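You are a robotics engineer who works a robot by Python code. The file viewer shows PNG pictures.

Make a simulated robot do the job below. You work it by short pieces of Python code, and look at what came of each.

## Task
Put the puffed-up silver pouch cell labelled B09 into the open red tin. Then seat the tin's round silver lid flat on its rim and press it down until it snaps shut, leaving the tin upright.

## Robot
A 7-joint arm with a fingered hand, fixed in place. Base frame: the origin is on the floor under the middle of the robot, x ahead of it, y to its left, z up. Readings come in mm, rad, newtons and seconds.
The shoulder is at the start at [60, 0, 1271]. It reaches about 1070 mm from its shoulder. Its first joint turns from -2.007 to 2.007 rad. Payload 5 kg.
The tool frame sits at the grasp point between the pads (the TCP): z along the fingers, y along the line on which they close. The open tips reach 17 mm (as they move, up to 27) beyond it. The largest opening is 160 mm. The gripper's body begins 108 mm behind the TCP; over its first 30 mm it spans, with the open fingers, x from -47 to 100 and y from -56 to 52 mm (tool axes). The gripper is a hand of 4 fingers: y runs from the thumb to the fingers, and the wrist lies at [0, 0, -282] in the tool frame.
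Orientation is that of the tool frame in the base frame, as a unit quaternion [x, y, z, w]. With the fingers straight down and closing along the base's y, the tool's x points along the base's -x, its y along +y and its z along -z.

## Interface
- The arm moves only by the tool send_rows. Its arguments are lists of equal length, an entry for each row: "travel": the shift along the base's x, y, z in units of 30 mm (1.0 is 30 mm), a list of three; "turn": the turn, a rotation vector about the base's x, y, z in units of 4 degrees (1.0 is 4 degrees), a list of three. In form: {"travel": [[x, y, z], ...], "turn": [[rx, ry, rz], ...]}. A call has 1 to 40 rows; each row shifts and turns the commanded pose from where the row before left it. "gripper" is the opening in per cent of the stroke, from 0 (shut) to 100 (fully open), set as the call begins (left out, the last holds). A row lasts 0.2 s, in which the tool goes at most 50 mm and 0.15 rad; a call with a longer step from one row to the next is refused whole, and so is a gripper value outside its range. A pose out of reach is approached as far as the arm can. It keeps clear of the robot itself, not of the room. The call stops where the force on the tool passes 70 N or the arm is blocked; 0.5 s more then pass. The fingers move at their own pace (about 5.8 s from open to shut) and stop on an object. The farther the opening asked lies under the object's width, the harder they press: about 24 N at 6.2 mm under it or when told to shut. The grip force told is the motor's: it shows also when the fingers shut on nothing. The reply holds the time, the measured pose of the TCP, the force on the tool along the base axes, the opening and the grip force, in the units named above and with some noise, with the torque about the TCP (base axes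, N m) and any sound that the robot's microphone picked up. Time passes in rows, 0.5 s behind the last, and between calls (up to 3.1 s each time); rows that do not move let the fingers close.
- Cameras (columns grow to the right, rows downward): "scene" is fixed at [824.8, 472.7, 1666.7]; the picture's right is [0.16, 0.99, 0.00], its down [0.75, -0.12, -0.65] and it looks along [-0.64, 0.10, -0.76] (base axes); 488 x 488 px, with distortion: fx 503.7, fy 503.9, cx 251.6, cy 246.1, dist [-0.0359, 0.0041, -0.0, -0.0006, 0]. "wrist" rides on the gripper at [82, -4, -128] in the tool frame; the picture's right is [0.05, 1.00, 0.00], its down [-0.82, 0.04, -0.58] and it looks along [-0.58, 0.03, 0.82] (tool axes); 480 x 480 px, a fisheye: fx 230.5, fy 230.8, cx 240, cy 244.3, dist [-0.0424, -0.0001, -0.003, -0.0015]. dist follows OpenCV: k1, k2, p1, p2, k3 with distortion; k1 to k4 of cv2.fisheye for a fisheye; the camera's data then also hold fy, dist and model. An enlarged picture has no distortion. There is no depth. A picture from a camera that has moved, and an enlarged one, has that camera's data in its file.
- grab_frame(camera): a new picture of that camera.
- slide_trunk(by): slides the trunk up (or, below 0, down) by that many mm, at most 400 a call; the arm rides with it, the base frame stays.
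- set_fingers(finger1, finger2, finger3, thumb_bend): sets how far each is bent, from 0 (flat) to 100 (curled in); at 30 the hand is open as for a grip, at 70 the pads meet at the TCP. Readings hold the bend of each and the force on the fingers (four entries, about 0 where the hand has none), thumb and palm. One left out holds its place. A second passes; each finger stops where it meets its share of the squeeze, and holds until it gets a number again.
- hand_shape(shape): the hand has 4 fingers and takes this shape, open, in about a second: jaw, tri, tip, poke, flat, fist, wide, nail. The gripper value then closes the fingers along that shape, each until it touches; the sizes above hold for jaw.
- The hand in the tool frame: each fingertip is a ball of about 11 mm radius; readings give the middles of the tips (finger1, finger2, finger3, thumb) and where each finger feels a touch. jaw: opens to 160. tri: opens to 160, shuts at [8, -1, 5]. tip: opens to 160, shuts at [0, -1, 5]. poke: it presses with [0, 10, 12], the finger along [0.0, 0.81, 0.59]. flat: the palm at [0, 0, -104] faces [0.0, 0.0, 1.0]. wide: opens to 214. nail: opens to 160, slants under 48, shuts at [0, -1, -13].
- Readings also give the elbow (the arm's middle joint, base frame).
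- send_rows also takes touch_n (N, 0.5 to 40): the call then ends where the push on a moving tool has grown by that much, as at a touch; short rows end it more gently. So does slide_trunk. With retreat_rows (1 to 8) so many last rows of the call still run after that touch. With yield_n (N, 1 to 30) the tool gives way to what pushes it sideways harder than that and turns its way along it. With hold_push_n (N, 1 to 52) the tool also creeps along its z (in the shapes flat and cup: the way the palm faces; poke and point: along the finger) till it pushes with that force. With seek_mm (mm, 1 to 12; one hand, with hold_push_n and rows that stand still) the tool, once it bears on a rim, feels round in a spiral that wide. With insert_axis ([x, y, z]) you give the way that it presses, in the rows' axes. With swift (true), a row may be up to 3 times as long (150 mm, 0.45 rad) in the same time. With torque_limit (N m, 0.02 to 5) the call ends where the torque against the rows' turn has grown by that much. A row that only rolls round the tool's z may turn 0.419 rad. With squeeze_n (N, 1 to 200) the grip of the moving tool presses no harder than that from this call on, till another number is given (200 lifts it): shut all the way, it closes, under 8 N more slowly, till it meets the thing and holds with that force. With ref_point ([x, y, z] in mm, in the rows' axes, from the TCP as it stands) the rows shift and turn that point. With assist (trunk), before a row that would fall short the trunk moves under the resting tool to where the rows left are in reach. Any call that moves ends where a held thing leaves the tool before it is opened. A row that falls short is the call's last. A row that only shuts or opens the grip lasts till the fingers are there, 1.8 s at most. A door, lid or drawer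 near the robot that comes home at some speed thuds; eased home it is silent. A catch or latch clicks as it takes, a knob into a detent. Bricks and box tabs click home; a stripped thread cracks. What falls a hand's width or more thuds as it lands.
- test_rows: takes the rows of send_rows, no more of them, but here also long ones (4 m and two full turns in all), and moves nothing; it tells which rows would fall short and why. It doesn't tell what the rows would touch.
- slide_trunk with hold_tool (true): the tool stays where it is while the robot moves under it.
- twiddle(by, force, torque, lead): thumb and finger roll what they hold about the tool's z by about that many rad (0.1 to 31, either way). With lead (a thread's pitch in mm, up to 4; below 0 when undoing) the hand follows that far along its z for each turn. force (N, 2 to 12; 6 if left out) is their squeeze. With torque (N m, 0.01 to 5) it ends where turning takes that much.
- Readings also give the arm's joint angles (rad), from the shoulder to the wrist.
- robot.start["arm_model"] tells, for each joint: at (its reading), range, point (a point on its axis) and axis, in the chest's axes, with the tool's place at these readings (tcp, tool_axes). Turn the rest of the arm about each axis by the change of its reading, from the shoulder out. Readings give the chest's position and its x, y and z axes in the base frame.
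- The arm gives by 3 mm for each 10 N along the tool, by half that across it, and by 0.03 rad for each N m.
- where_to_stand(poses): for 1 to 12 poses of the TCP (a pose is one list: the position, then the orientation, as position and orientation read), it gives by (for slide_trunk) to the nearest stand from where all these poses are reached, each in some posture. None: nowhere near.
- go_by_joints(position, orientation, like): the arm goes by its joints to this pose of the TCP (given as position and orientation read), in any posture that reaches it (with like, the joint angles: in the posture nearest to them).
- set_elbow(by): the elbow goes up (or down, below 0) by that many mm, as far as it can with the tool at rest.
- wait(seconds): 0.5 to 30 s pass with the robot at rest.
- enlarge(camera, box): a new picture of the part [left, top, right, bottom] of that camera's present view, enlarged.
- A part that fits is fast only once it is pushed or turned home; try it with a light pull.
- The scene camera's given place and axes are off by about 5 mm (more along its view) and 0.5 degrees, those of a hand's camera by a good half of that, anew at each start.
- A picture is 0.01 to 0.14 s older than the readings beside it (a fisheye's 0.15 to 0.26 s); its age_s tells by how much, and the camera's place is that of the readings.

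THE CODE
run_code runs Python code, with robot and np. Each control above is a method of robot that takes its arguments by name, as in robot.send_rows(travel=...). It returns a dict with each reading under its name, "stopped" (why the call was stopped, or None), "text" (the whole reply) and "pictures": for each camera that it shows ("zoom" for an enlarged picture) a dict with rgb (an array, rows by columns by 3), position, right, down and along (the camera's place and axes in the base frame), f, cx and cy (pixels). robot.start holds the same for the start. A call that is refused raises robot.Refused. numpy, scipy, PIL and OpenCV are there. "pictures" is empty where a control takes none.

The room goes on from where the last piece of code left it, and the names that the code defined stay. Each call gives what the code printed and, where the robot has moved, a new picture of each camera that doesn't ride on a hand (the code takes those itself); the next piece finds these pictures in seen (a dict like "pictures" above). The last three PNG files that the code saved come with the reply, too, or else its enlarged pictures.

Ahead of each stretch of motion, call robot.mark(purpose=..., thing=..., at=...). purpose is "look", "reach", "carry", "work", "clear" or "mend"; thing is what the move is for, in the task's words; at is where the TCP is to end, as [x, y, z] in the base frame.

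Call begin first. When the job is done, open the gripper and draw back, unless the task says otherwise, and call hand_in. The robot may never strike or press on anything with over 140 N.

Request:
begin()

```text
The code runs in /workdir/runs/start0.
t: 0.0
position: [158.0, 438.5, 1257.3]
orientation: [0.001, 1.0, 0.0, 0.0]
force: [0.2, 0.0, 0.7]
ft_torque: [-0.01, 0.0, -0.01]
grip_width: 159.6
grip_force: 0.1
shape: jaw
bend: [30.0, 30.0, 30.0, 30.0]
finger forces: [0.0, 0.0, 0.0, 0.0, 0.1, 0.0]
fingertips: [[29.4, 89.5, 7.3], [-0.6, 90.1, 6.8], [-29.9, 90.0, 7.1], [0.4, -92.0, 2.8]]
joint angles: [-1.269, 0.082, 0.084, 1.88, -0.405, 1.395, -0.613]
elbow: [77.1, 69.9, 1652.4]
trunk travel left (down, up): [-880.0, 110.0]
chest position: [-0.6, -0.0, 1271.4]
chest axes: [[1.0, 0.0004, 0.0], [-0.0004, 1.0, -0.0002], [0.0, 0.0002, 1.0]]
at 0 s; pictures: scene
```

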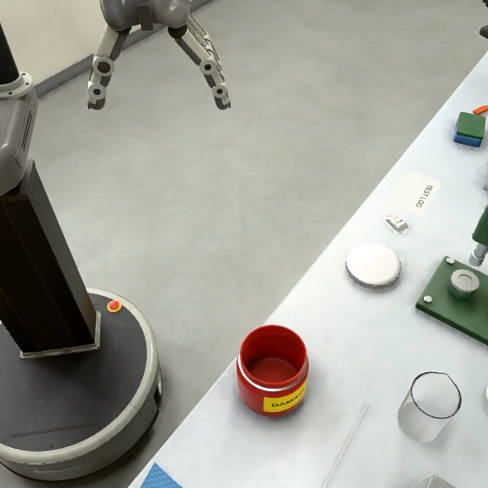

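```python
import numpy as np, cv2
from PIL import Image
print(robot.start.keys())
print(robot.start['arm_model'])
def save(p,name,scale=1):
    im=Image.fromarray(np.asarray(p['rgb']).astype(np.uint8))
    if scale!=1: im=im.resize((int(im.width*scale),int(im.height*scale)),Image.LANCZOS)
    im.save(name)
s0=robot.grab_frame(camera='scene')['pictures']['scene']
w0=robot.grab_frame(camera='wrist')['pictures']['wrist']
for p in (s0,w0): print({k:v for k,v in p.items() if k!='rgb'})
save(s0,'s0.png',2); save(w0,'w0.png',2)
z=robot.enlarge(camera='scene',box=[340,170,460,290])['pictures']['zoom']
print({k:v for k,v in z.items() if k!='rgb'}, z['rgb'].shape)
save(z,'z0.png',2)
```

```text
dict_keys(['stopped', 'text', 't', 'position', 'orientation', 'force', 'ft_torque', 'grip_width', 'grip_force', 'shape', 'bend', 'finger forces', 'fingertips', 'joint angles', 'elbow', 'trunk travel left (down, up)', 'chest position', 'chest axes', 'pictures', 'arm_model'])
{'at': [-1.2692, 0.08238, 0.0843, 1.87989, -0.40422, 1.39504, -0.61191], 'range': [[-1.95477, 1.95477], [-0.31416, 2.70526], [-2.56563, 2.56563], [0.03491, 2.56563], [-2.86234, 2.86234], [-2.86234, 2.86234], [-3.00197, 3.00197]], 'point': [[60.0, -0.2, -99.9], [60.0, -0.3, 0.1], [62.8, 8.8, 115.7], [77.9, 68.6, 382.4], [106.2, 196.9, 371.0], [158.9, 438.3, 269.2], [158.9, 438.4, 199.2]], 'axis': [[0.0, 0.0002, -1.0], [-0.9548, 0.2971, 0.0001], [0.0245, 0.0784, 0.9966], [-0.9764, 0.2159, 0.007], [0.197, 0.9033, -0.3811], [-0.7089, 0.4974, -0.5], [-0.0001, 0.0003, -1.0]], 'slides': [False, False, False, False, False, False, False], 'tcp': [158.9, 438.4, -12.6], 'tool_axes': [[-1.0, -0.0002, 0.0001], [-0.0003, 1.0, 0.0003], [-0.0001, 0.0003, -1.0]]}
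{'position': array([ 824.8,  472.7, 1666.7]), 'right': array([0.1556, 0.9878, 0.    ]), 'down': array([ 0.75  , -0.1181, -0.6508]), 'along': array([-0.6428,  0.1013, -0.7593]), 'f': 503.7, 'cx': 251.6, 'cy': 246.1, 'fy': 503.9, 'dist': array([-0.0359,  0.0041, -0.    , -0.0006,  0.    ]), 'model': 'radial', 'age_s': 0.044}
{'position': array([  77.5,  434.5, 1385. ]), 'right': array([-0.0528,  0.9986, -0.0012]), 'down': array([0.8159, 0.0439, 0.5765]), 'along': array([ 0.5757,  0.0294, -0.8171]), 'f': 230.5, 'cx': 240.0, 'cy': 244.3, 'fy': 230.8, 'dist': array([-0.0424, -0.0001, -0.003 , -0.0015]), 'model': 'fisheye', 'age_s': 0.176}
{'position': array([ 824.8,  472.7, 1666.7]), 'right': array([0.1556, 0.9878, 0.    ]), 'down': array([ 0.75  , -0.1181, -0.6508]), 'along': array([-0.6428,  0.1013, -0.7593]), 'f': 2023.1, 'cx': -355.7, 'cy': 309.1, 'age_s': 0.044} (488, 488, 3)
at 0 s; pictures: s0.png, w0.png, z0.png
```

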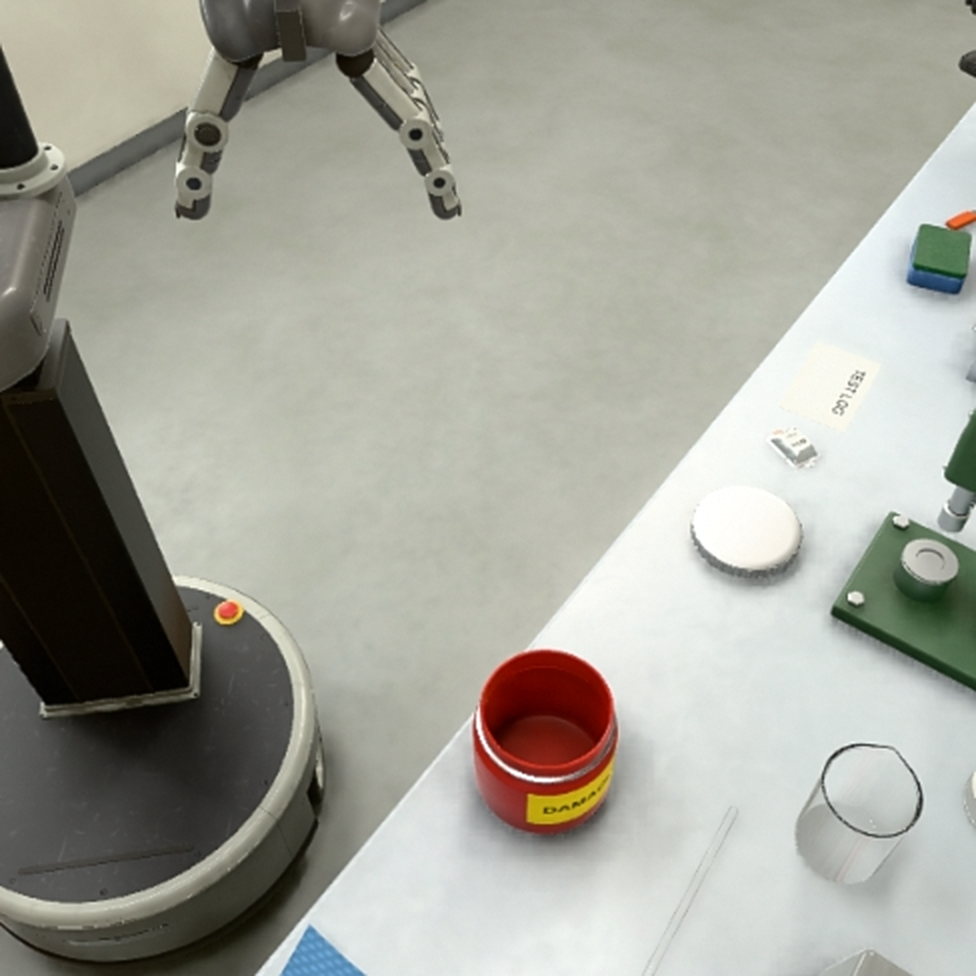

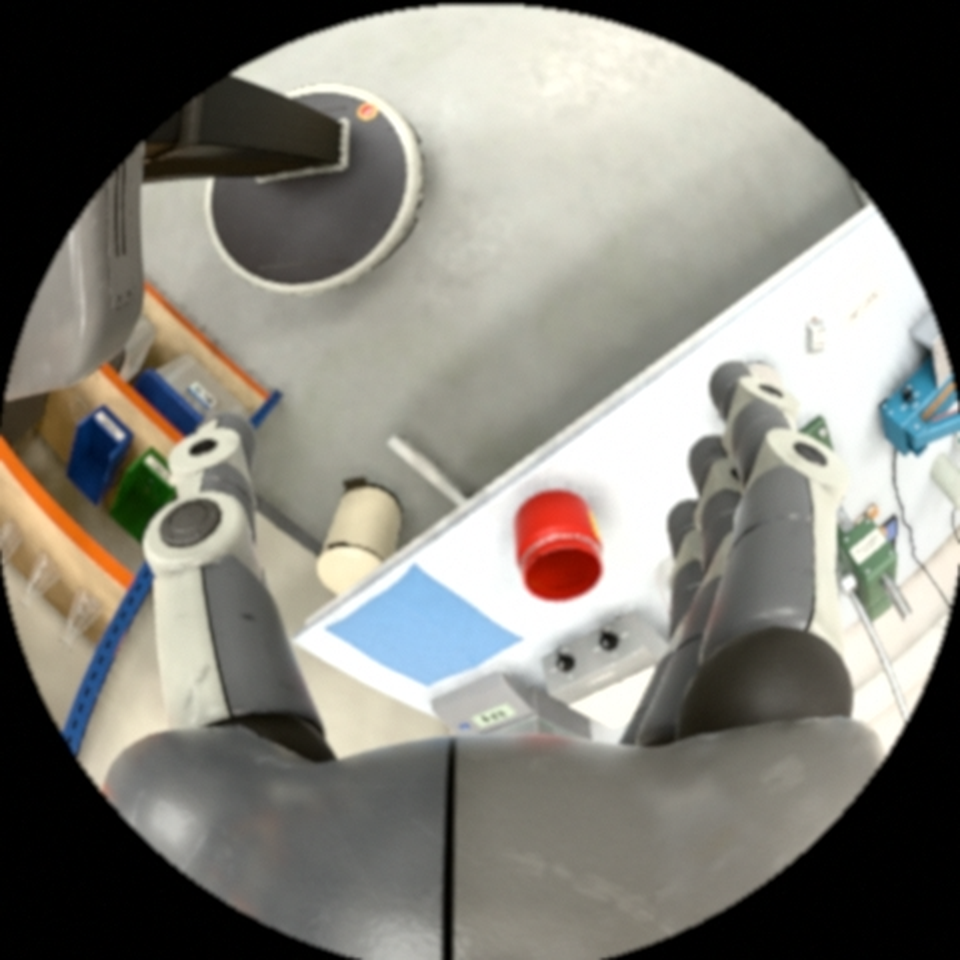

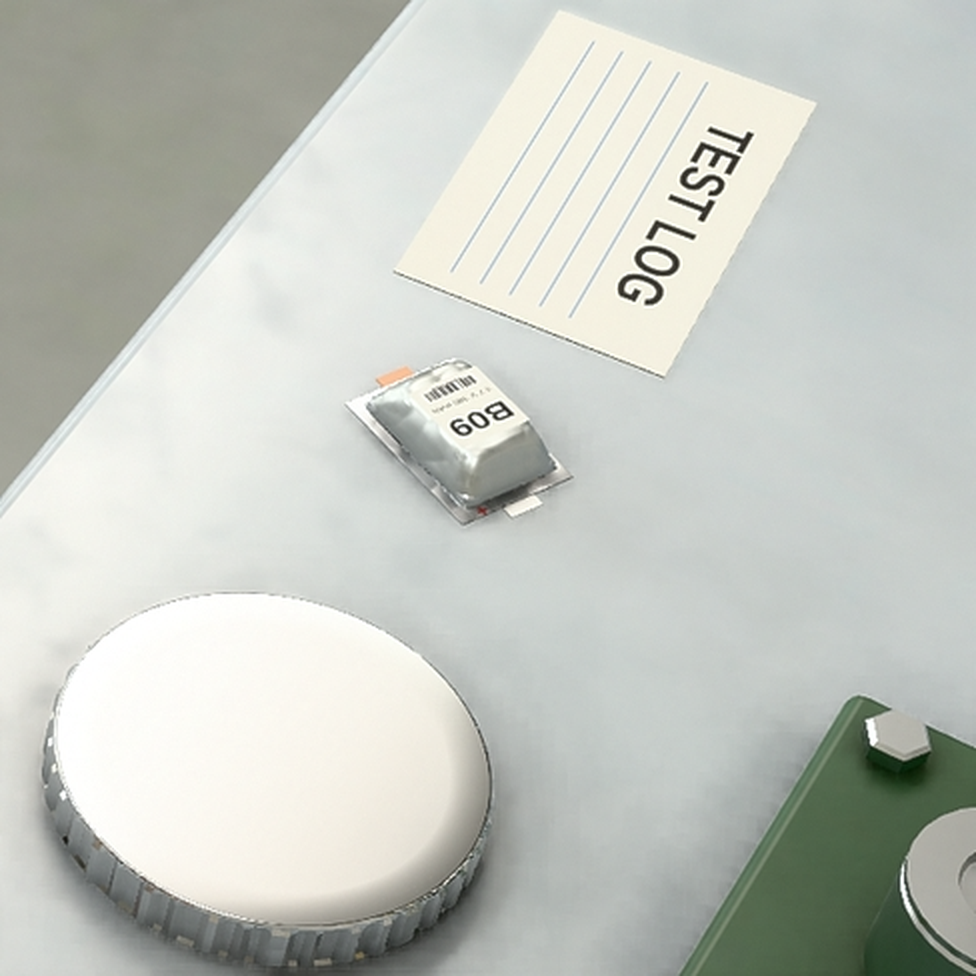

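```python
def zoom(cam,box,name=None,scale=2):
    z=robot.enlarge(camera=cam,box=box)['pictures']['zoom']
    if name: save(z,name,scale)
    return z
def ray(p,u,v):
    x=(u-p['cx'])/p['f']; y=(v-p['cy'])/p.get('fy',p['f'])
    m=p.get('model')
    if m=='fisheye':
        K=np.array([[p['f'],0,p['cx']],[0,p['fy'],p['cy']],[0,0,1]])
        x,y=cv2.fisheye.undistortPoints(np.array([[[u,v]]],float),K,np.array(p['dist'],float))[0,0]
    elif m=='radial':
        K=np.array([[p['f'],0,p['cx']],[0,p['fy'],p['cy']],[0,0,1]])
        x,y=cv2.undistortPoints(np.array([[[u,v]]],float),K,np.array(p['dist'],float))[0,0]
    d=np.array(p['along'])+x*np.array(p['right'])+y*np.array(p['down'])
    return np.array(p['position'],float),d/np.linalg.norm(d)
def onz(p,u,v,zz):
    o,d=ray(p,u,v); return o+d*(zz-o[2])/d[2]
def tri(rays):
    A=np.zeros((3,3));b=np.zeros(3)
    for o,d in rays:
        M=np.eye(3)-np.outer(d,d);A+=M;b+=M@o
    X=np.linalg.solve(A,b)
    return X,[np.linalg.norm(np.cross(X-o,d)) for o,d in rays]
def proj(p,X):
    X=np.atleast_2d(np.array(X,float))-np.array(p['position'])
    c=np.stack([X@np.array(p['right']),X@np.array(p['down']),X@np.array(p['along'])],1)
    m=p.get('model')
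    K=np.array([[p['f'],0,p['cx']],[0,p.get('fy',p['f']),p['cy']],[0,0,1]])
    if m=='fisheye':
        return cv2.fisheye.projectPoints(c[None],np.zeros(3),np.zeros(3),K,np.array(p['dist'],float))[0][0]
    if m=='radial':
        return cv2.projectPoints(c,np.zeros(3),np.zeros(3),K,np.array(p['dist'],float))[0][:,0]
    return np.stack([c[:,0]/c[:,2]*K[0,0]+K[0,2],c[:,1]/c[:,2]*K[1,1]+K[1,2]],1)
z0=z
zt=zoom('scene',[222,320,322,420],'zt.png')
wt=zoom('wrist',[240,230,320,310],'wt.png')
wc=zoom('wrist',[375,125,455,205],'wc.png')
for p in (zt,wt,wc): print({k:v for k,v in p.items() if k!='rgb'},p['rgb'].shape)
```

```text
{'position': array([ 824.8,  472.7, 1666.7]), 'right': array([0.1556, 0.9878, 0.    ]), 'down': array([ 0.75  , -0.1181, -0.6508]), 'along': array([-0.6428,  0.1013, -0.7593]), 'f': 2438.6, 'cx': 144.3, 'cy': -358.0, 'age_s': 0.044} (488, 488, 3)
{'position': array([  77.5,  434.5, 1385. ]), 'right': array([-0.0528,  0.9986, -0.0012]), 'down': array([0.8159, 0.0439, 0.5765]), 'along': array([ 0.5757,  0.0294, -0.8171]), 'f': 1277.0, 'cx': -0.2, 'cy': 84.4, 'age_s': 0.176} (480, 480, 3)
{'position': array([  77.5,  434.5, 1385. ]), 'right': array([-0.0528,  0.9986, -0.0012]), 'down': array([0.8159, 0.0439, 0.5765]), 'along': array([ 0.5757,  0.0294, -0.8171]), 'f': 246.7, 'cx': -49.4, 'cy': 529.1, 'age_s': 0.176} (480, 480, 3)
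at 0 s; pictures: zt.png, wt.png, wc.png
```

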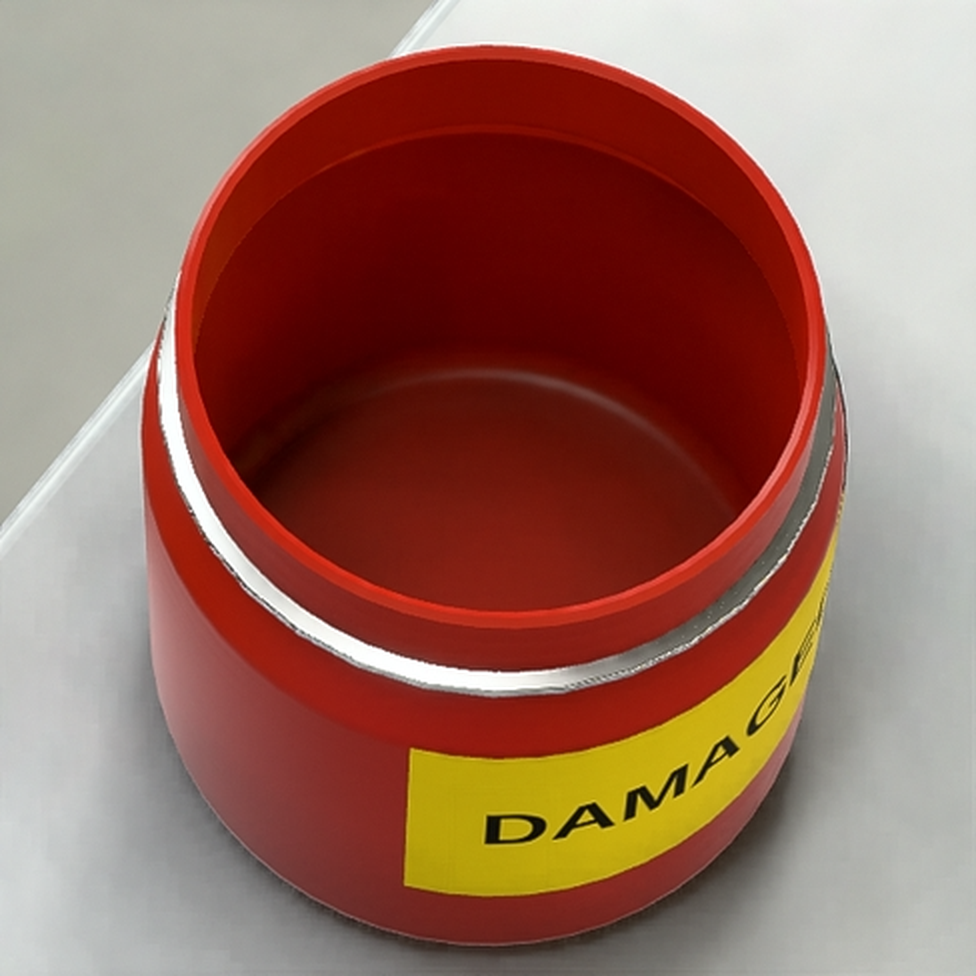

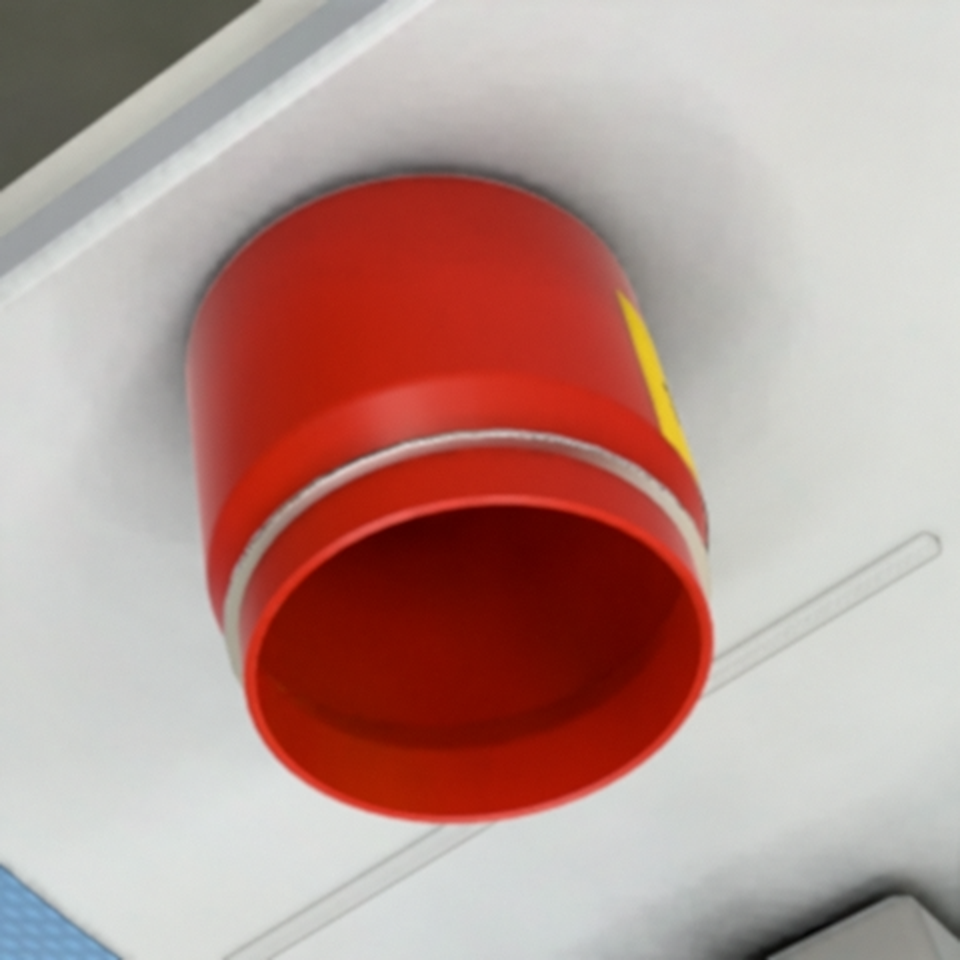

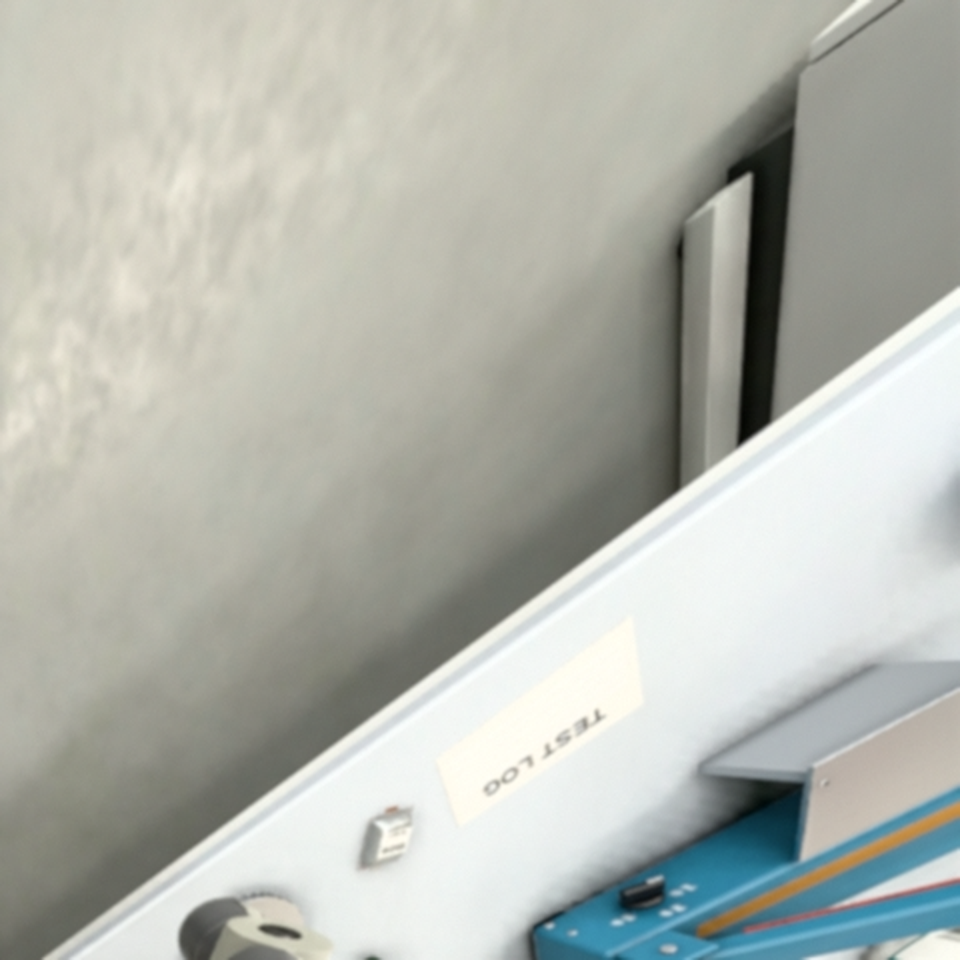

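```python
h=lambda a:(a[0]/2-0.25,a[1]/2-0.25)
pairs=[((394,271),(437,760)),((665,377),(462,826)),((817,103),(644,704)),((558,10),(633,616)),((394,377),(392,810))]
for a,b in pairs:
    print(tri([ray(z0,*h(a)),ray(wc,*h(b))]))
print('rod',tri([ray(s0,*h((735,808))),ray(wt,*h((938,540)))]))
print('blue',tri([ray(s0,*h((311,926))),ray(w0,*h((415,563)))]))
from scipy.optimize import least_squares
def fitcirc(obs,x0,fixz=None):
    def res(x):
        r=[]
        zz=x[2] if fixz is None else fixz
        for p,pts in obs:
            for u,v in pts:
                P=onz(p,u,v,zz); r.append(np.hypot(P[0]-x[0],P[1]-x[1])-x[3])
        return np.array(r)
    s=least_squares(res,x0); 
    if fixz is not None: s.x[2]=fixz
    return s.x.round(1),res(s.x).round(1)
rim_s=[h(a) for a in [(495,45),(175,330),(826,350),(500,627),(300,117),(700,108),(280,549),(720,556)]]
rim_w=[h(a) for a in [(500,494),(245,680),(713,640),(455,824),(330,548),(630,768),(320,790),(650,540)]]
print(fitcirc([(zt,rim_s),(wt,rim_w)],[500,550,1000,45]))
wc2=zoom('wrist',[395,150,425,180],'wc2.png')
zc=zoom('scene',[372,200,422,250],'zc.png')
zl=zoom('scene',[334,226,414,306],'zl.png')
```

```text
(array([ 88.16526071, 895.60054956, 888.14571719]), [np.float64(0.9171085887554246), np.float64(0.9171085887553487)])
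(array([137.45980416, 954.31149397, 887.58757232]), [np.float64(1.067477239818145), np.float64(1.0674772398181922)])
(array([  41.53157299, 1037.06577657,  888.32144742]), [np.float64(1.0531955909367208), np.float64(1.053195590936826)])
(array([ -9.12610611, 979.29311022, 887.91423663]), [np.float64(1.5080129697988982), np.float64(1.5080129697986786)])
(array([127.70966114, 881.47980479, 888.59359718]), [np.float64(0.3903475250233949), np.float64(0.39034752502318837)])
rod (array([528.36719918, 705.0875077 , 894.87319441]), [np.float64(1.600075398270878), np.float64(1.6000753982708074)])
blue (array([565.71039529, 364.67009992, 891.72211849]), [np.float64(3.697266865867484), np.float64(3.697266865867507)])
(array([ 472.4,  558.8, 1001.1,   49.2]), array([ 1. , -1.6,  2. , -1. , -2.5,  2.5, -1.3,  0.5,  0.8,  2.3, -1.6,
        0.6,  1. , -2.3,  1.4, -1.8]))
at 0 s; pictures: wc2.png, zc.png, zl.png
```

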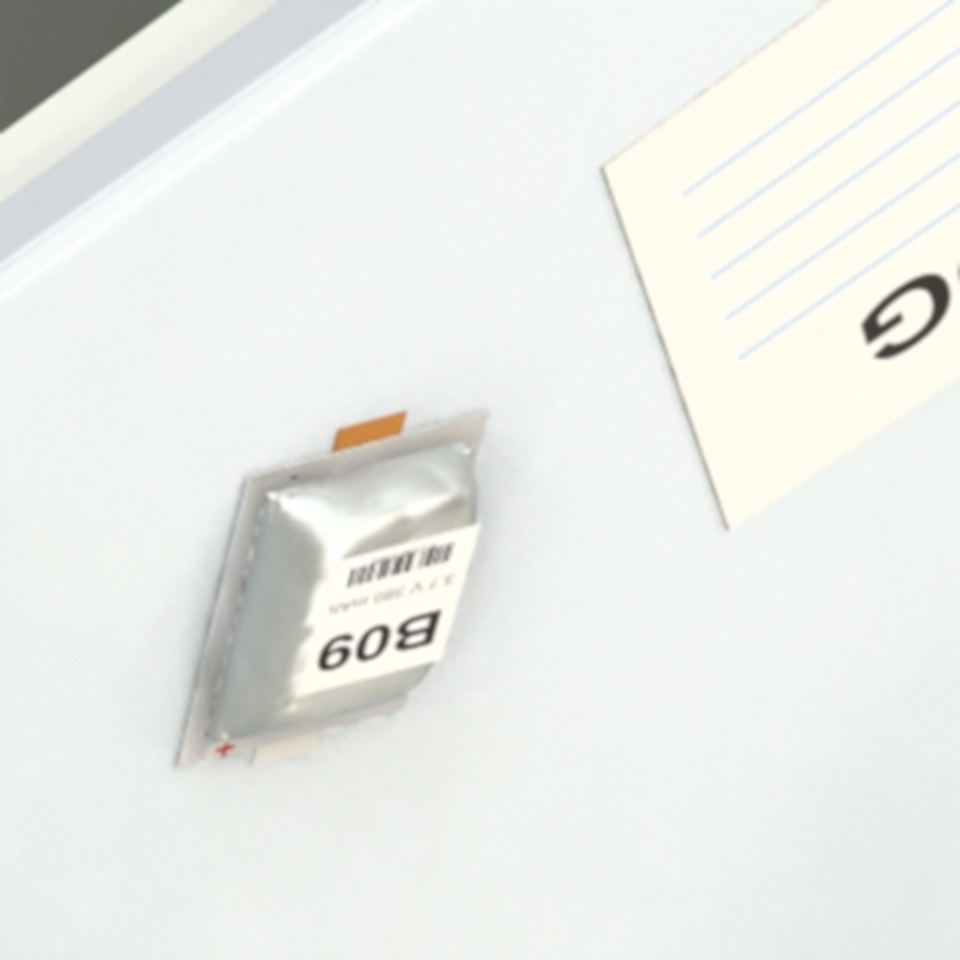

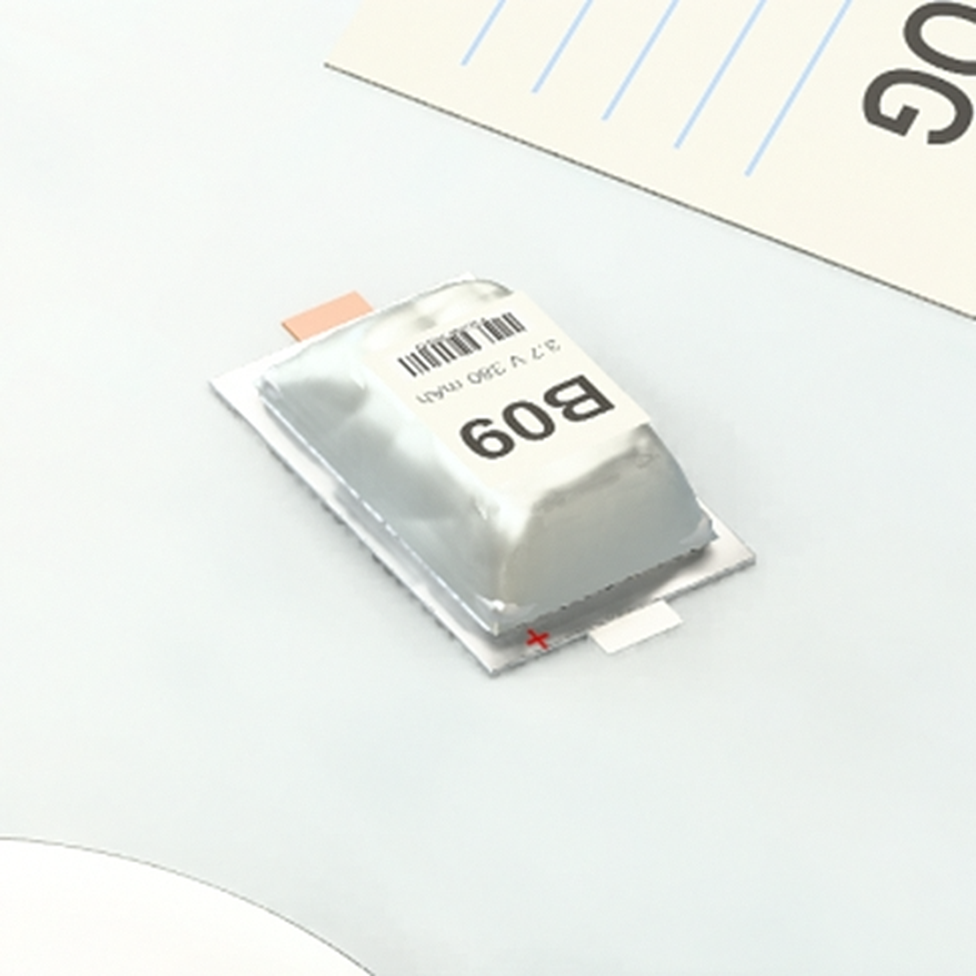

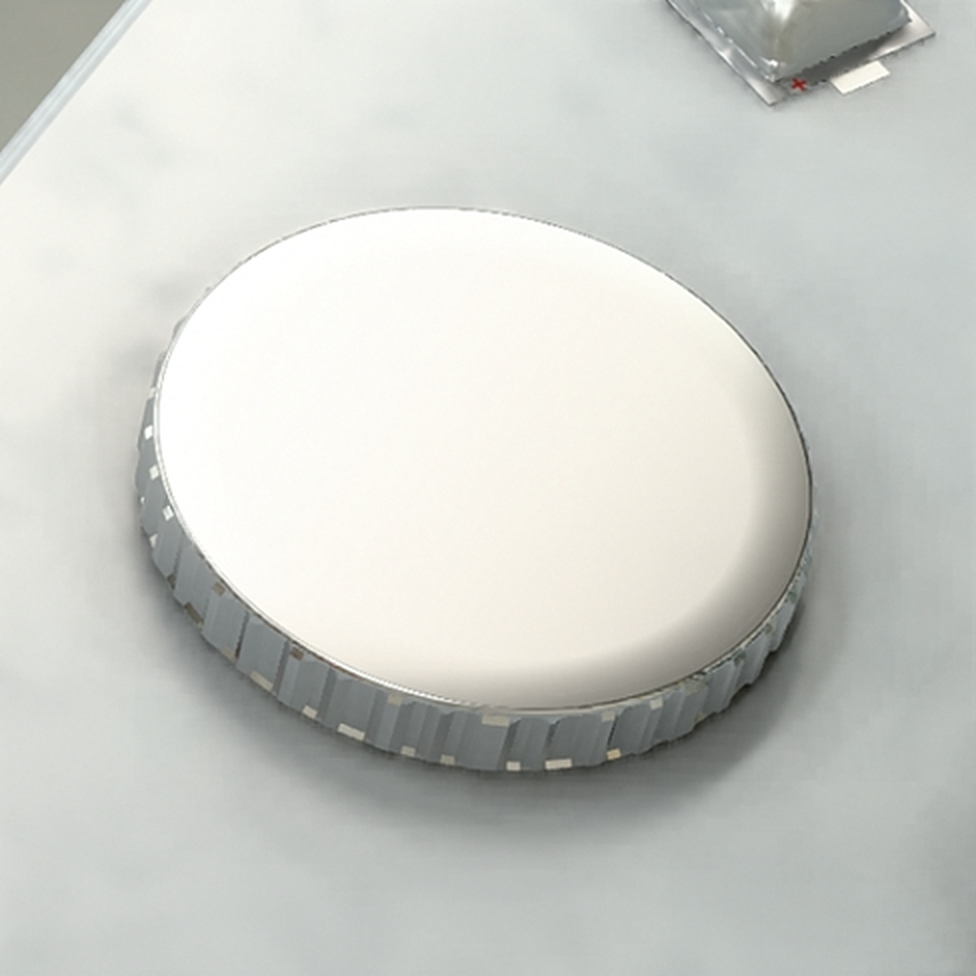

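```python
pairs=[((208,382),(245,475)),((493,673),(175,767)),((756,558),(404,710)),((470,272),(491,408)),((538,638),(225,749)),((523,291),(480,523)),((281,324),(336,429)),((358,291),(408,410)),((615,404),(434,646)),((518,313),(453,543))]
P=[]
for a,b in pairs:
    X,e=tri([ray(zc,*h(a)),ray(wc2,*h(b))]);P.append(X);print(X.round(1),round(e[0],1))
P=np.array(P)
print('centre',P[:4].mean(0),'long',P[1]-P[0],P[2]-P[3],'short',P[2]-P[1],P[3]-P[0])
for a in [(258,392),(497,638),(715,542)]: print(onz(zc,*h(a),890.5))
top=[h(a) for a in [(430,207),(155,420),(813,490),(540,712),(300,642),(700,672),(240,259),(680,281),(200,553),(780,389)]]
bot=[h(a) for a in [(540,771),(400,756),(300,716),(210,642),(140,520),(700,724),(770,660),(620,759)]]
for zz in (900,905,910): print(fitcirc([(zl,top)],[230,800,900,50],zz))
print(fitcirc([(zl,bot)],[230,800,900,50],888))
for zz in (995,1001,1005):
    print(fitcirc([(zt,rim_s)],[500,550,1000,45],zz)); print(fitcirc([(wt,rim_w)],[500,550,1000,45],zz))
for a in [(831,612),(893,513),(975,690),(930,565),(955,520),(845,880),(940,290)]: print(a,onz(s0,*h(a),890).round())
wr=zoom('wrist',[390,170,480,320],'wr.png')
zr=zoom('scene',[368,130,488,370],'zr.png')
```

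```text
[135.  865.3 887.8] 0.1
[182.2 880.9 888.7] 0.3
[170.5 915.1 889. ] 0.1
[122.9 900.1 887.8] 0.3
[178.5 887.2 889.4] 0.1
[138.6 897.4 900.9] 0.1
[127.4 876.5 887.6] 0.1
[123.9 886.6 887.7] 0.1
[157.6 900.7 902.3] 0.2
[141.8 895.5 900.7] 0.2
centre [152.6513939  890.35122822 888.32490547] long [47.1748293  15.61361278  0.86901423] [47.53105343 15.08547555  1.21152527] short [-11.72022755  34.23752449   0.30884672] [-1.20764517e+01  3.47656617e+01 -3.36643251e-02]
[139.63538542 868.96662024 890.5       ]
[178.66673031 882.43897622 890.5       ]
[168.89586361 910.60163231 890.5       ]
(array([255.4, 803.8, 900. ,  52.2]), array([-0.4, -0. ,  0.3,  0. , -0.3, -0.1,  0.3,  0.1,  0.2, -0.2]))
(array([259.1, 801.6, 905. ,  51.9]), array([-0.4, -0. ,  0.3,  0. , -0.3, -0.1,  0.3,  0.1,  0.2, -0.2]))
(array([262.8, 799.4, 910. ,  51.5]), array([-0.4, -0. ,  0.3,  0. , -0.3, -0.1,  0.3,  0.1,  0.2, -0.2]))
(array([256.9, 803. , 888. ,  53.5]), array([-0.1,  0.1,  0.3, -0.3,  0. , -0.1,  0.2, -0.1]))
(array([468.9, 561.9, 995. ,  49.6]), array([ 0.4,  0.6, -0.1, -0.3, -1.5,  0.7,  0.6, -0.4]))
(array([478.8, 558.6, 995. ,  50. ]), array([ 0.7,  0.1,  0.5,  0.5, -0.6, -0.7, -0. , -0.5]))
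(array([ 472.1,  561.1, 1001. ,   49.1]), array([ 0.4,  0.6, -0.1, -0.3, -1.5,  0.7,  0.6, -0.4]))
(array([ 472.6,  556.7, 1001. ,   49.2]), array([ 0.7,  0.1,  0.5,  0.5, -0.6, -0.7, -0. , -0.4]))
(array([ 474.2,  560.6, 1005. ,   48.8]), array([ 0.4,  0.6, -0.1, -0.3, -1.5,  0.7,  0.6, -0.4]))
(array([ 468.5,  555.4, 1005. ,   48.7]), array([ 0.7,  0.1,  0.5,  0.5, -0.6, -0.7, -0. , -0.4]))
(831, 612) [358. 853. 890.]
(893, 513) [255. 958. 890.]
(975, 690) [457. 949. 890.]
(930, 565) [322. 968. 890.]
(955, 520) [ 273. 1017.  890.]
(845, 880) [596. 775. 890.]
(940, 290) [ -75. 1162.  890.]
at 0 s; pictures: wr.png, zr.png
```

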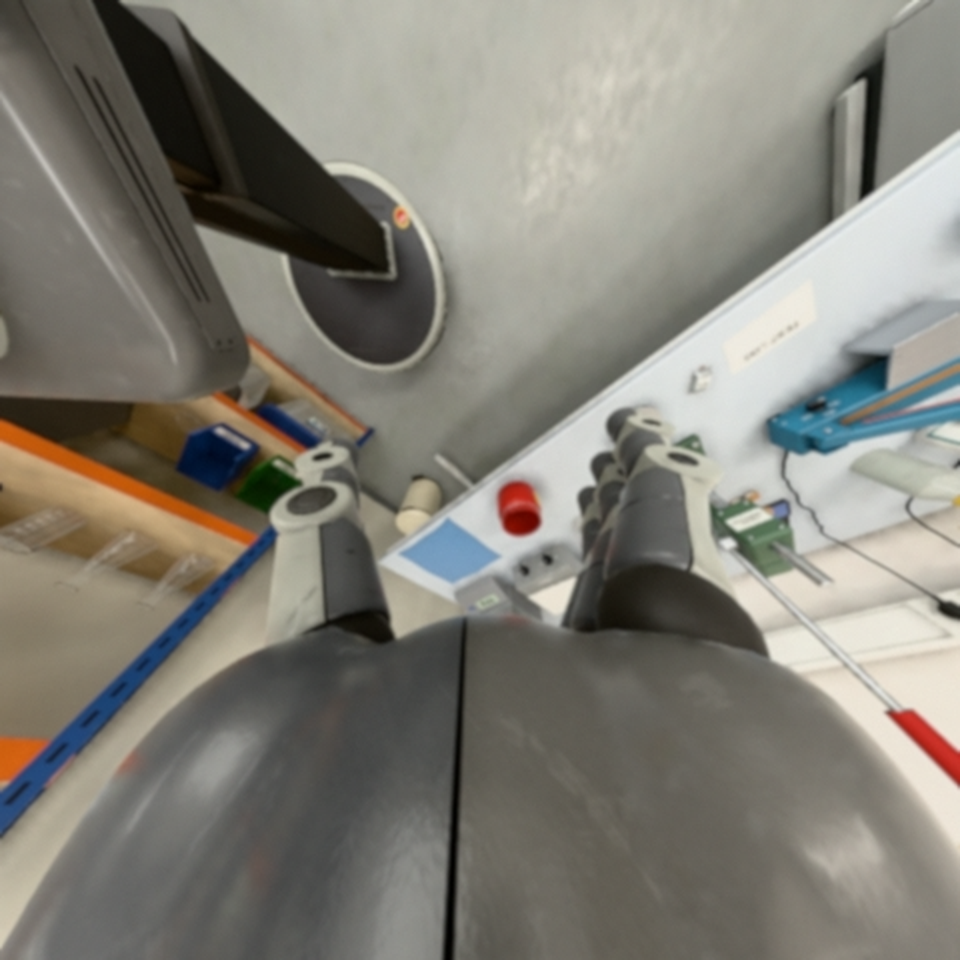

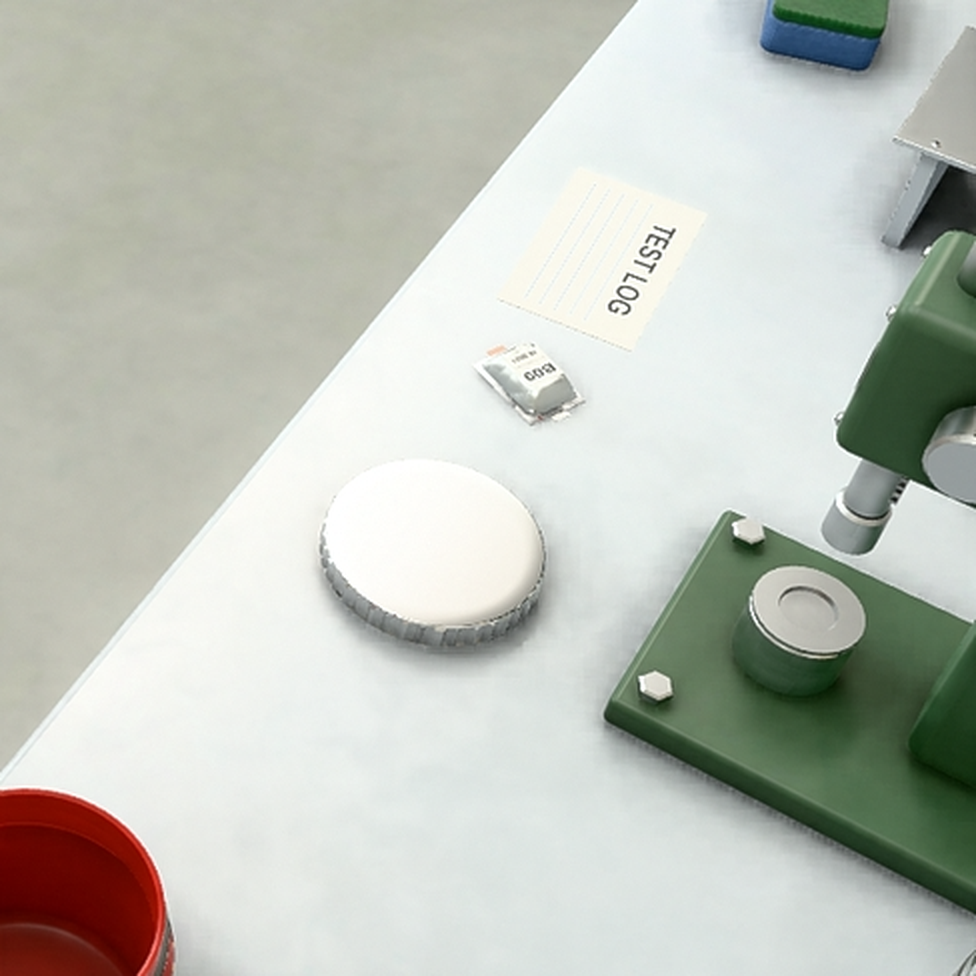

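```python
from scipy.spatial.transform import Rotation as Rot, Slerp
def ori(az,tilt):
    a=np.radians(az);t=np.radians(tilt);u=np.array([np.cos(a),np.sin(a),0]);k=np.array([0,0,1.])
    z=np.sin(t)*u-np.cos(t)*k; x=np.cos(t)*u+np.sin(t)*k
    return Rot.from_matrix(np.stack([x,np.cross(z,x),z],1))
cell=np.array([152.8,890.2,900.]); lid=np.array([257,803,900.])
for t in (20,25,28,30,33,36):
    R=ori(108,t);p=cell-R.apply([0,0,14])
    print('cell',t,robot.where_to_stand(poses=[list(p)+list(R.as_quat())])['text'])
for t in (0,6,8,9,10,11,12,14):
    R=ori(76,t);p=lid-R.apply([0,0,15])
    print('lid',t,robot.where_to_stand(poses=[list(p)+list(R.as_quat())])['text'])
print('edge',onz(s0,*h((257,974)),889),onz(s0,*h((640,512)),889),onz(s0,*h((974,103)),889))
print('hub',tri([ray(zr,*h((965,455))),ray(wr,*h((727,542)))]))
for a in [(735,552),(897,712),(958,775)]:
    o,d=ray(wr,*h(a)); print([ (o+d*s).round() for s in (450,550,650,750)])
zh=zoom('scene',[75,0,245,125],'zh.png')
print({k:v for k,v in zh.items() if k!='rgb'})
```

```text
cell 20 by: None
cell 25 by: None
cell 28 by: None
cell 30 by: None
cell 33 by: None
cell 36 by: -100.0
lid 0 by: None
lid 6 by: None
lid 8 by: None
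lid 9 by: None
lid 10 by: None
lid 11 by: None
lid 12 by: None
lid 14 by: None
edge [593.27754086 327.91028546 889.        ] [212.78290464 707.29474677 889.        ] [-506.54222623 1421.79149323  889.        ]
hub (array([ 396.28467426,  923.8553195 , 1101.8706179 ]), [np.float64(0.9769132394741447), np.float64(0.9769132394739868)])
[array([ 303.,  777., 1201.]), array([ 354.,  854., 1160.]), array([ 404.,  930., 1119.]), array([ 454., 1006., 1078.])]
[array([ 330.,  804., 1343.]), array([ 386.,  887., 1333.]), array([ 443.,  969., 1324.]), array([ 499., 1051., 1314.])]
[array([ 334.,  804., 1375.]), array([ 391.,  886., 1373.]), array([ 448.,  969., 1371.]), array([ 505., 1051., 1368.])]
{'position': array([ 824.8,  472.7, 1666.7]), 'right': array([0.1556, 0.9878, 0.    ]), 'down': array([ 0.75  , -0.1181, -0.6508]), 'along': array([-0.6428,  0.1013, -0.7593]), 'f': 1428.2, 'cx': 506.6, 'cy': 728.2, 'age_s': 0.044}
at 0 s; pictures: scene, zh.png
```

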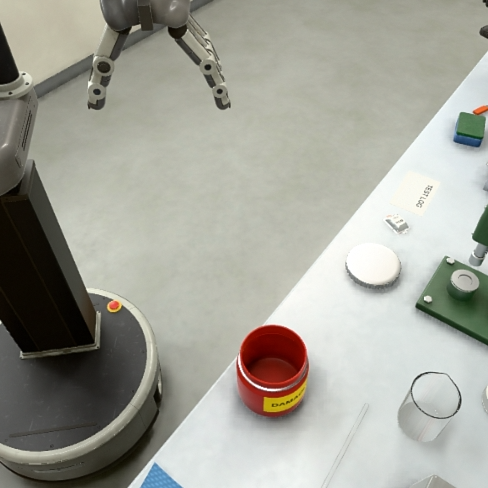

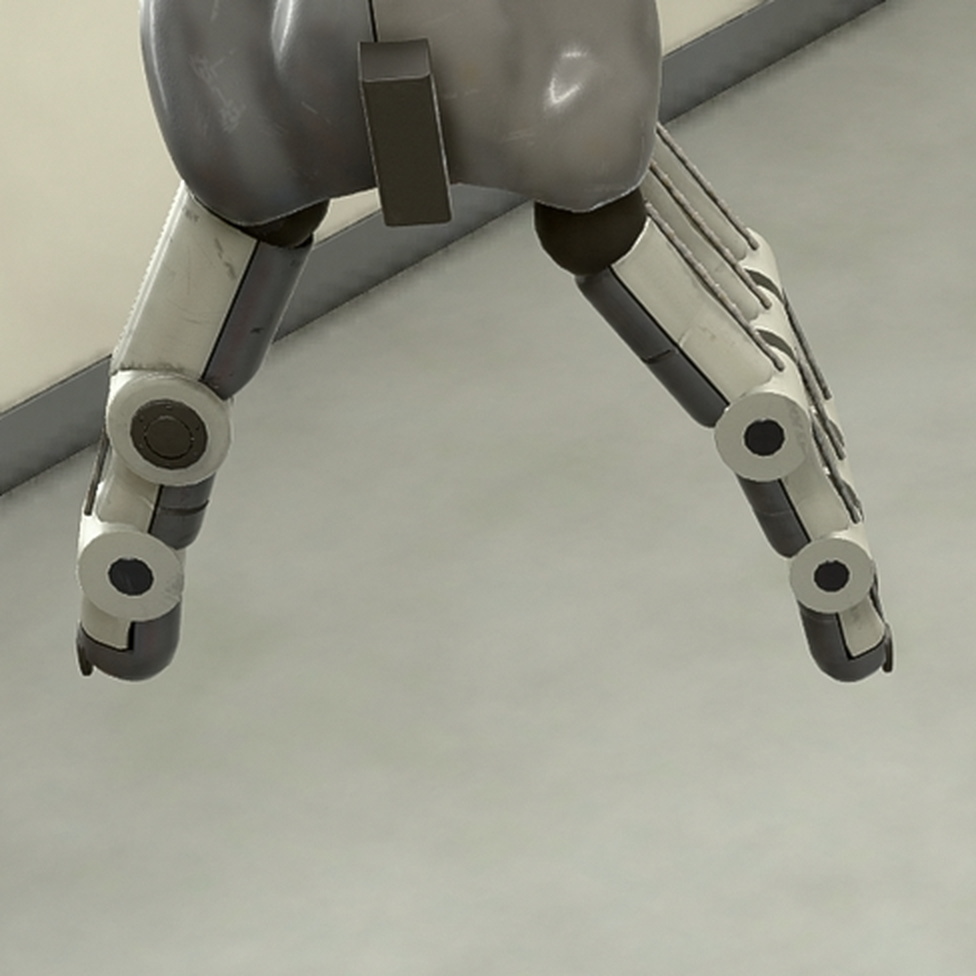

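```python
am=robot.start['arm_model']
AX=np.array(am['axis']);AX/=np.linalg.norm(AX,axis=1)[:,None];PT=np.array(am['point']);Q0=np.array(am['at']);RG=np.array(am['range'])
def fk(q):
    R=np.eye(3);t=np.zeros(3);pts=[]
    for i in range(7):
        pts.append(R@PT[i]+t)
        Ri=Rot.from_rotvec(AX[i]*(q[i]-Q0[i])).as_matrix()
        t=R@(PT[i]-Ri@PT[i])+t;R=R@Ri
    return R@np.array(am['tcp'])+t,R@np.array(am['tool_axes']).T,np.array(pts)
for e in (0.035,0.1,0.2,0.3,0.4,0.5,0.6,0.8):
    q=Q0.copy();q[3]=e;pts=fk(q)[2];print(e,np.linalg.norm(pts[5]-pts[1]).round(1))
cp=np.array(robot.start['position']);cR=Rot.from_quat(robot.start['orientation'])
def rows_from(poses,p0,R0):
    tr=[];tu=[]
    for p,R in poses:
        tr.append(((np.array(p)-p0)/30).tolist());tu.append((np.degrees((R*R0.inv()).as_rotvec())/4).tolist());p0=np.array(p);R0=R
    return dict(travel=tr,turn=tu)
def line(p0,R0,p1,R1,n):
    sl=Slerp([0,1],Rot.concatenate([R0,R1]))
    return [(p0+(np.array(p1)-p0)*s,sl(s)) for s in np.linspace(0,1,n+1)[1:]]
for t in (28,30,32,34,36):
    R=ori(108,t);p=cell-R.apply([0,0,14]);w=p+R.apply([0,0,-282])
    print('cell',t,np.linalg.norm(w-[60,0,1271]).round(),np.hypot(w[0]-60,w[1]).round(),robot.test_rows(**rows_from(line(cp,cR,p,R,20),cp,cR))['text'])
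for t in (8,10,12,14,16,18):
    R=ori(76,t);p=lid-R.apply([0,0,15]);w=p+R.apply([0,0,-282])
    print('lid',t,np.linalg.norm(w-[60,0,1271]).round(),np.hypot(w[0]-60,w[1]).round(),robot.test_rows(**rows_from(line(cp,cR,p,R,20),cp,cR))['text'])
def onx(p,u,v,xx):
    o,d=ray(p,u,v); return o+d*(xx-o[0])/d[0]
for a,xx in [((168,434),172),((130,577),170),((764,437),199),((831,576),198),((588,222),188),((270,195),158),((130,632),158),((848,642),188)]:
    print(a,cR.inv().apply(onx(zh,*h(a),xx)-cp).round(1))
```

```text
0.035 781.2
0.1 782.9
0.2 783.9
0.3 783.0
0.4 780.1
0.5 775.2
0.6 768.5
0.8 749.2
cell 28 778.0 770.0 every row is in reach
fingertips at the last pose, as now bent (base frame): [[231.0, 941.0, 922.0], [239.0, 916.0, 908.0], [248.0, 891.0, 894.0], [67.0, 858.0, 910.0]]
cell 30 771.0 762.0 every row is in reach
fingertips at the last pose, as now bent (base frame): [[231.0, 941.0, 921.0], [239.0, 916.0, 906.0], [247.0, 891.0, 891.0], [67.0, 858.0, 908.0]]
cell 32 764.0 754.0 every row is in reach
fingertips at the last pose, as now bent (base frame): [[233.0, 938.0, 922.0], [241.0, 914.0, 906.0], [249.0, 890.0, 890.0], [69.0, 856.0, 908.0]]
cell 34 757.0 747.0 every row is in reach
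fingertips at the last pose, as now bent (base frame): [[233.0, 938.0, 923.0], [241.0, 914.0, 906.0], [249.0, 891.0, 890.0], [69.0, 856.0, 909.0]]
cell 36 751.0 739.0 every row is in reach
fingertips at the last pose, as now bent (base frame): [[234.0, 938.0, 924.0], [241.0, 915.0, 906.0], [249.0, 891.0, 889.0], [69.0, 856.0, 909.0]]
lid 8 789.0 785.0 would fall short: row 20 (row 20: the arm is stretched; short by 7.0 mm and 0.017 rad; the last pose is in reach with the trunk moved by -50.0 mm; with assist the robot looks for a place from which the rows are in reach)
fingertips at the last pose, as now bent (base frame): [[352.0, 809.0, 913.0], [345.0, 780.0, 909.0], [337.0, 751.0, 905.0], [168.0, 823.0, 912.0]]
lid 10 779.0 775.0 every row is in reach
fingertips at the last pose, as now bent (base frame): [[352.0, 809.0, 914.0], [345.0, 780.0, 909.0], [337.0, 752.0, 904.0], [168.0, 823.0, 912.0]]
lid 12 769.0 765.0 every row is in reach
fingertips at the last pose, as now bent (base frame): [[352.0, 809.0, 915.0], [345.0, 781.0, 909.0], [338.0, 752.0, 903.0], [168.0, 823.0, 912.0]]
lid 14 759.0 755.0 every row is in reach
fingertips at the last pose, as now bent (base frame): [[352.0, 807.0, 917.0], [345.0, 779.0, 909.0], [338.0, 750.0, 902.0], [168.0, 822.0, 912.0]]
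lid 16 750.0 745.0 every row is in reach
fingertips at the last pose, as now bent (base frame): [[352.0, 807.0, 918.0], [345.0, 779.0, 909.0], [338.0, 751.0, 901.0], [168.0, 822.0, 912.0]]
lid 18 740.0 735.0 every row is in reach
fingertips at the last pose, as now bent (base frame): [[352.0, 807.0, 917.0], [345.0, 779.0, 907.0], [338.0, 751.0, 898.0], [168.0, 822.0, 910.0]]
(168, 434) [-14.1 -67.3 -50.6]
(130, 577) [-12.2 -85.  -12.5]
(764, 437) [-40.9  73.  -52.6]
(831, 576) [-39.8  87.1 -13.3]
(588, 222) [ -29.9   37.6 -102. ]
(270, 195) [ -0.1 -34.  -99.4]
(130, 632) [ -0.2 -90.8  10.4]
(848, 642) [-29.8  91.4  12.5]
at 0 s; pictures: scene
```

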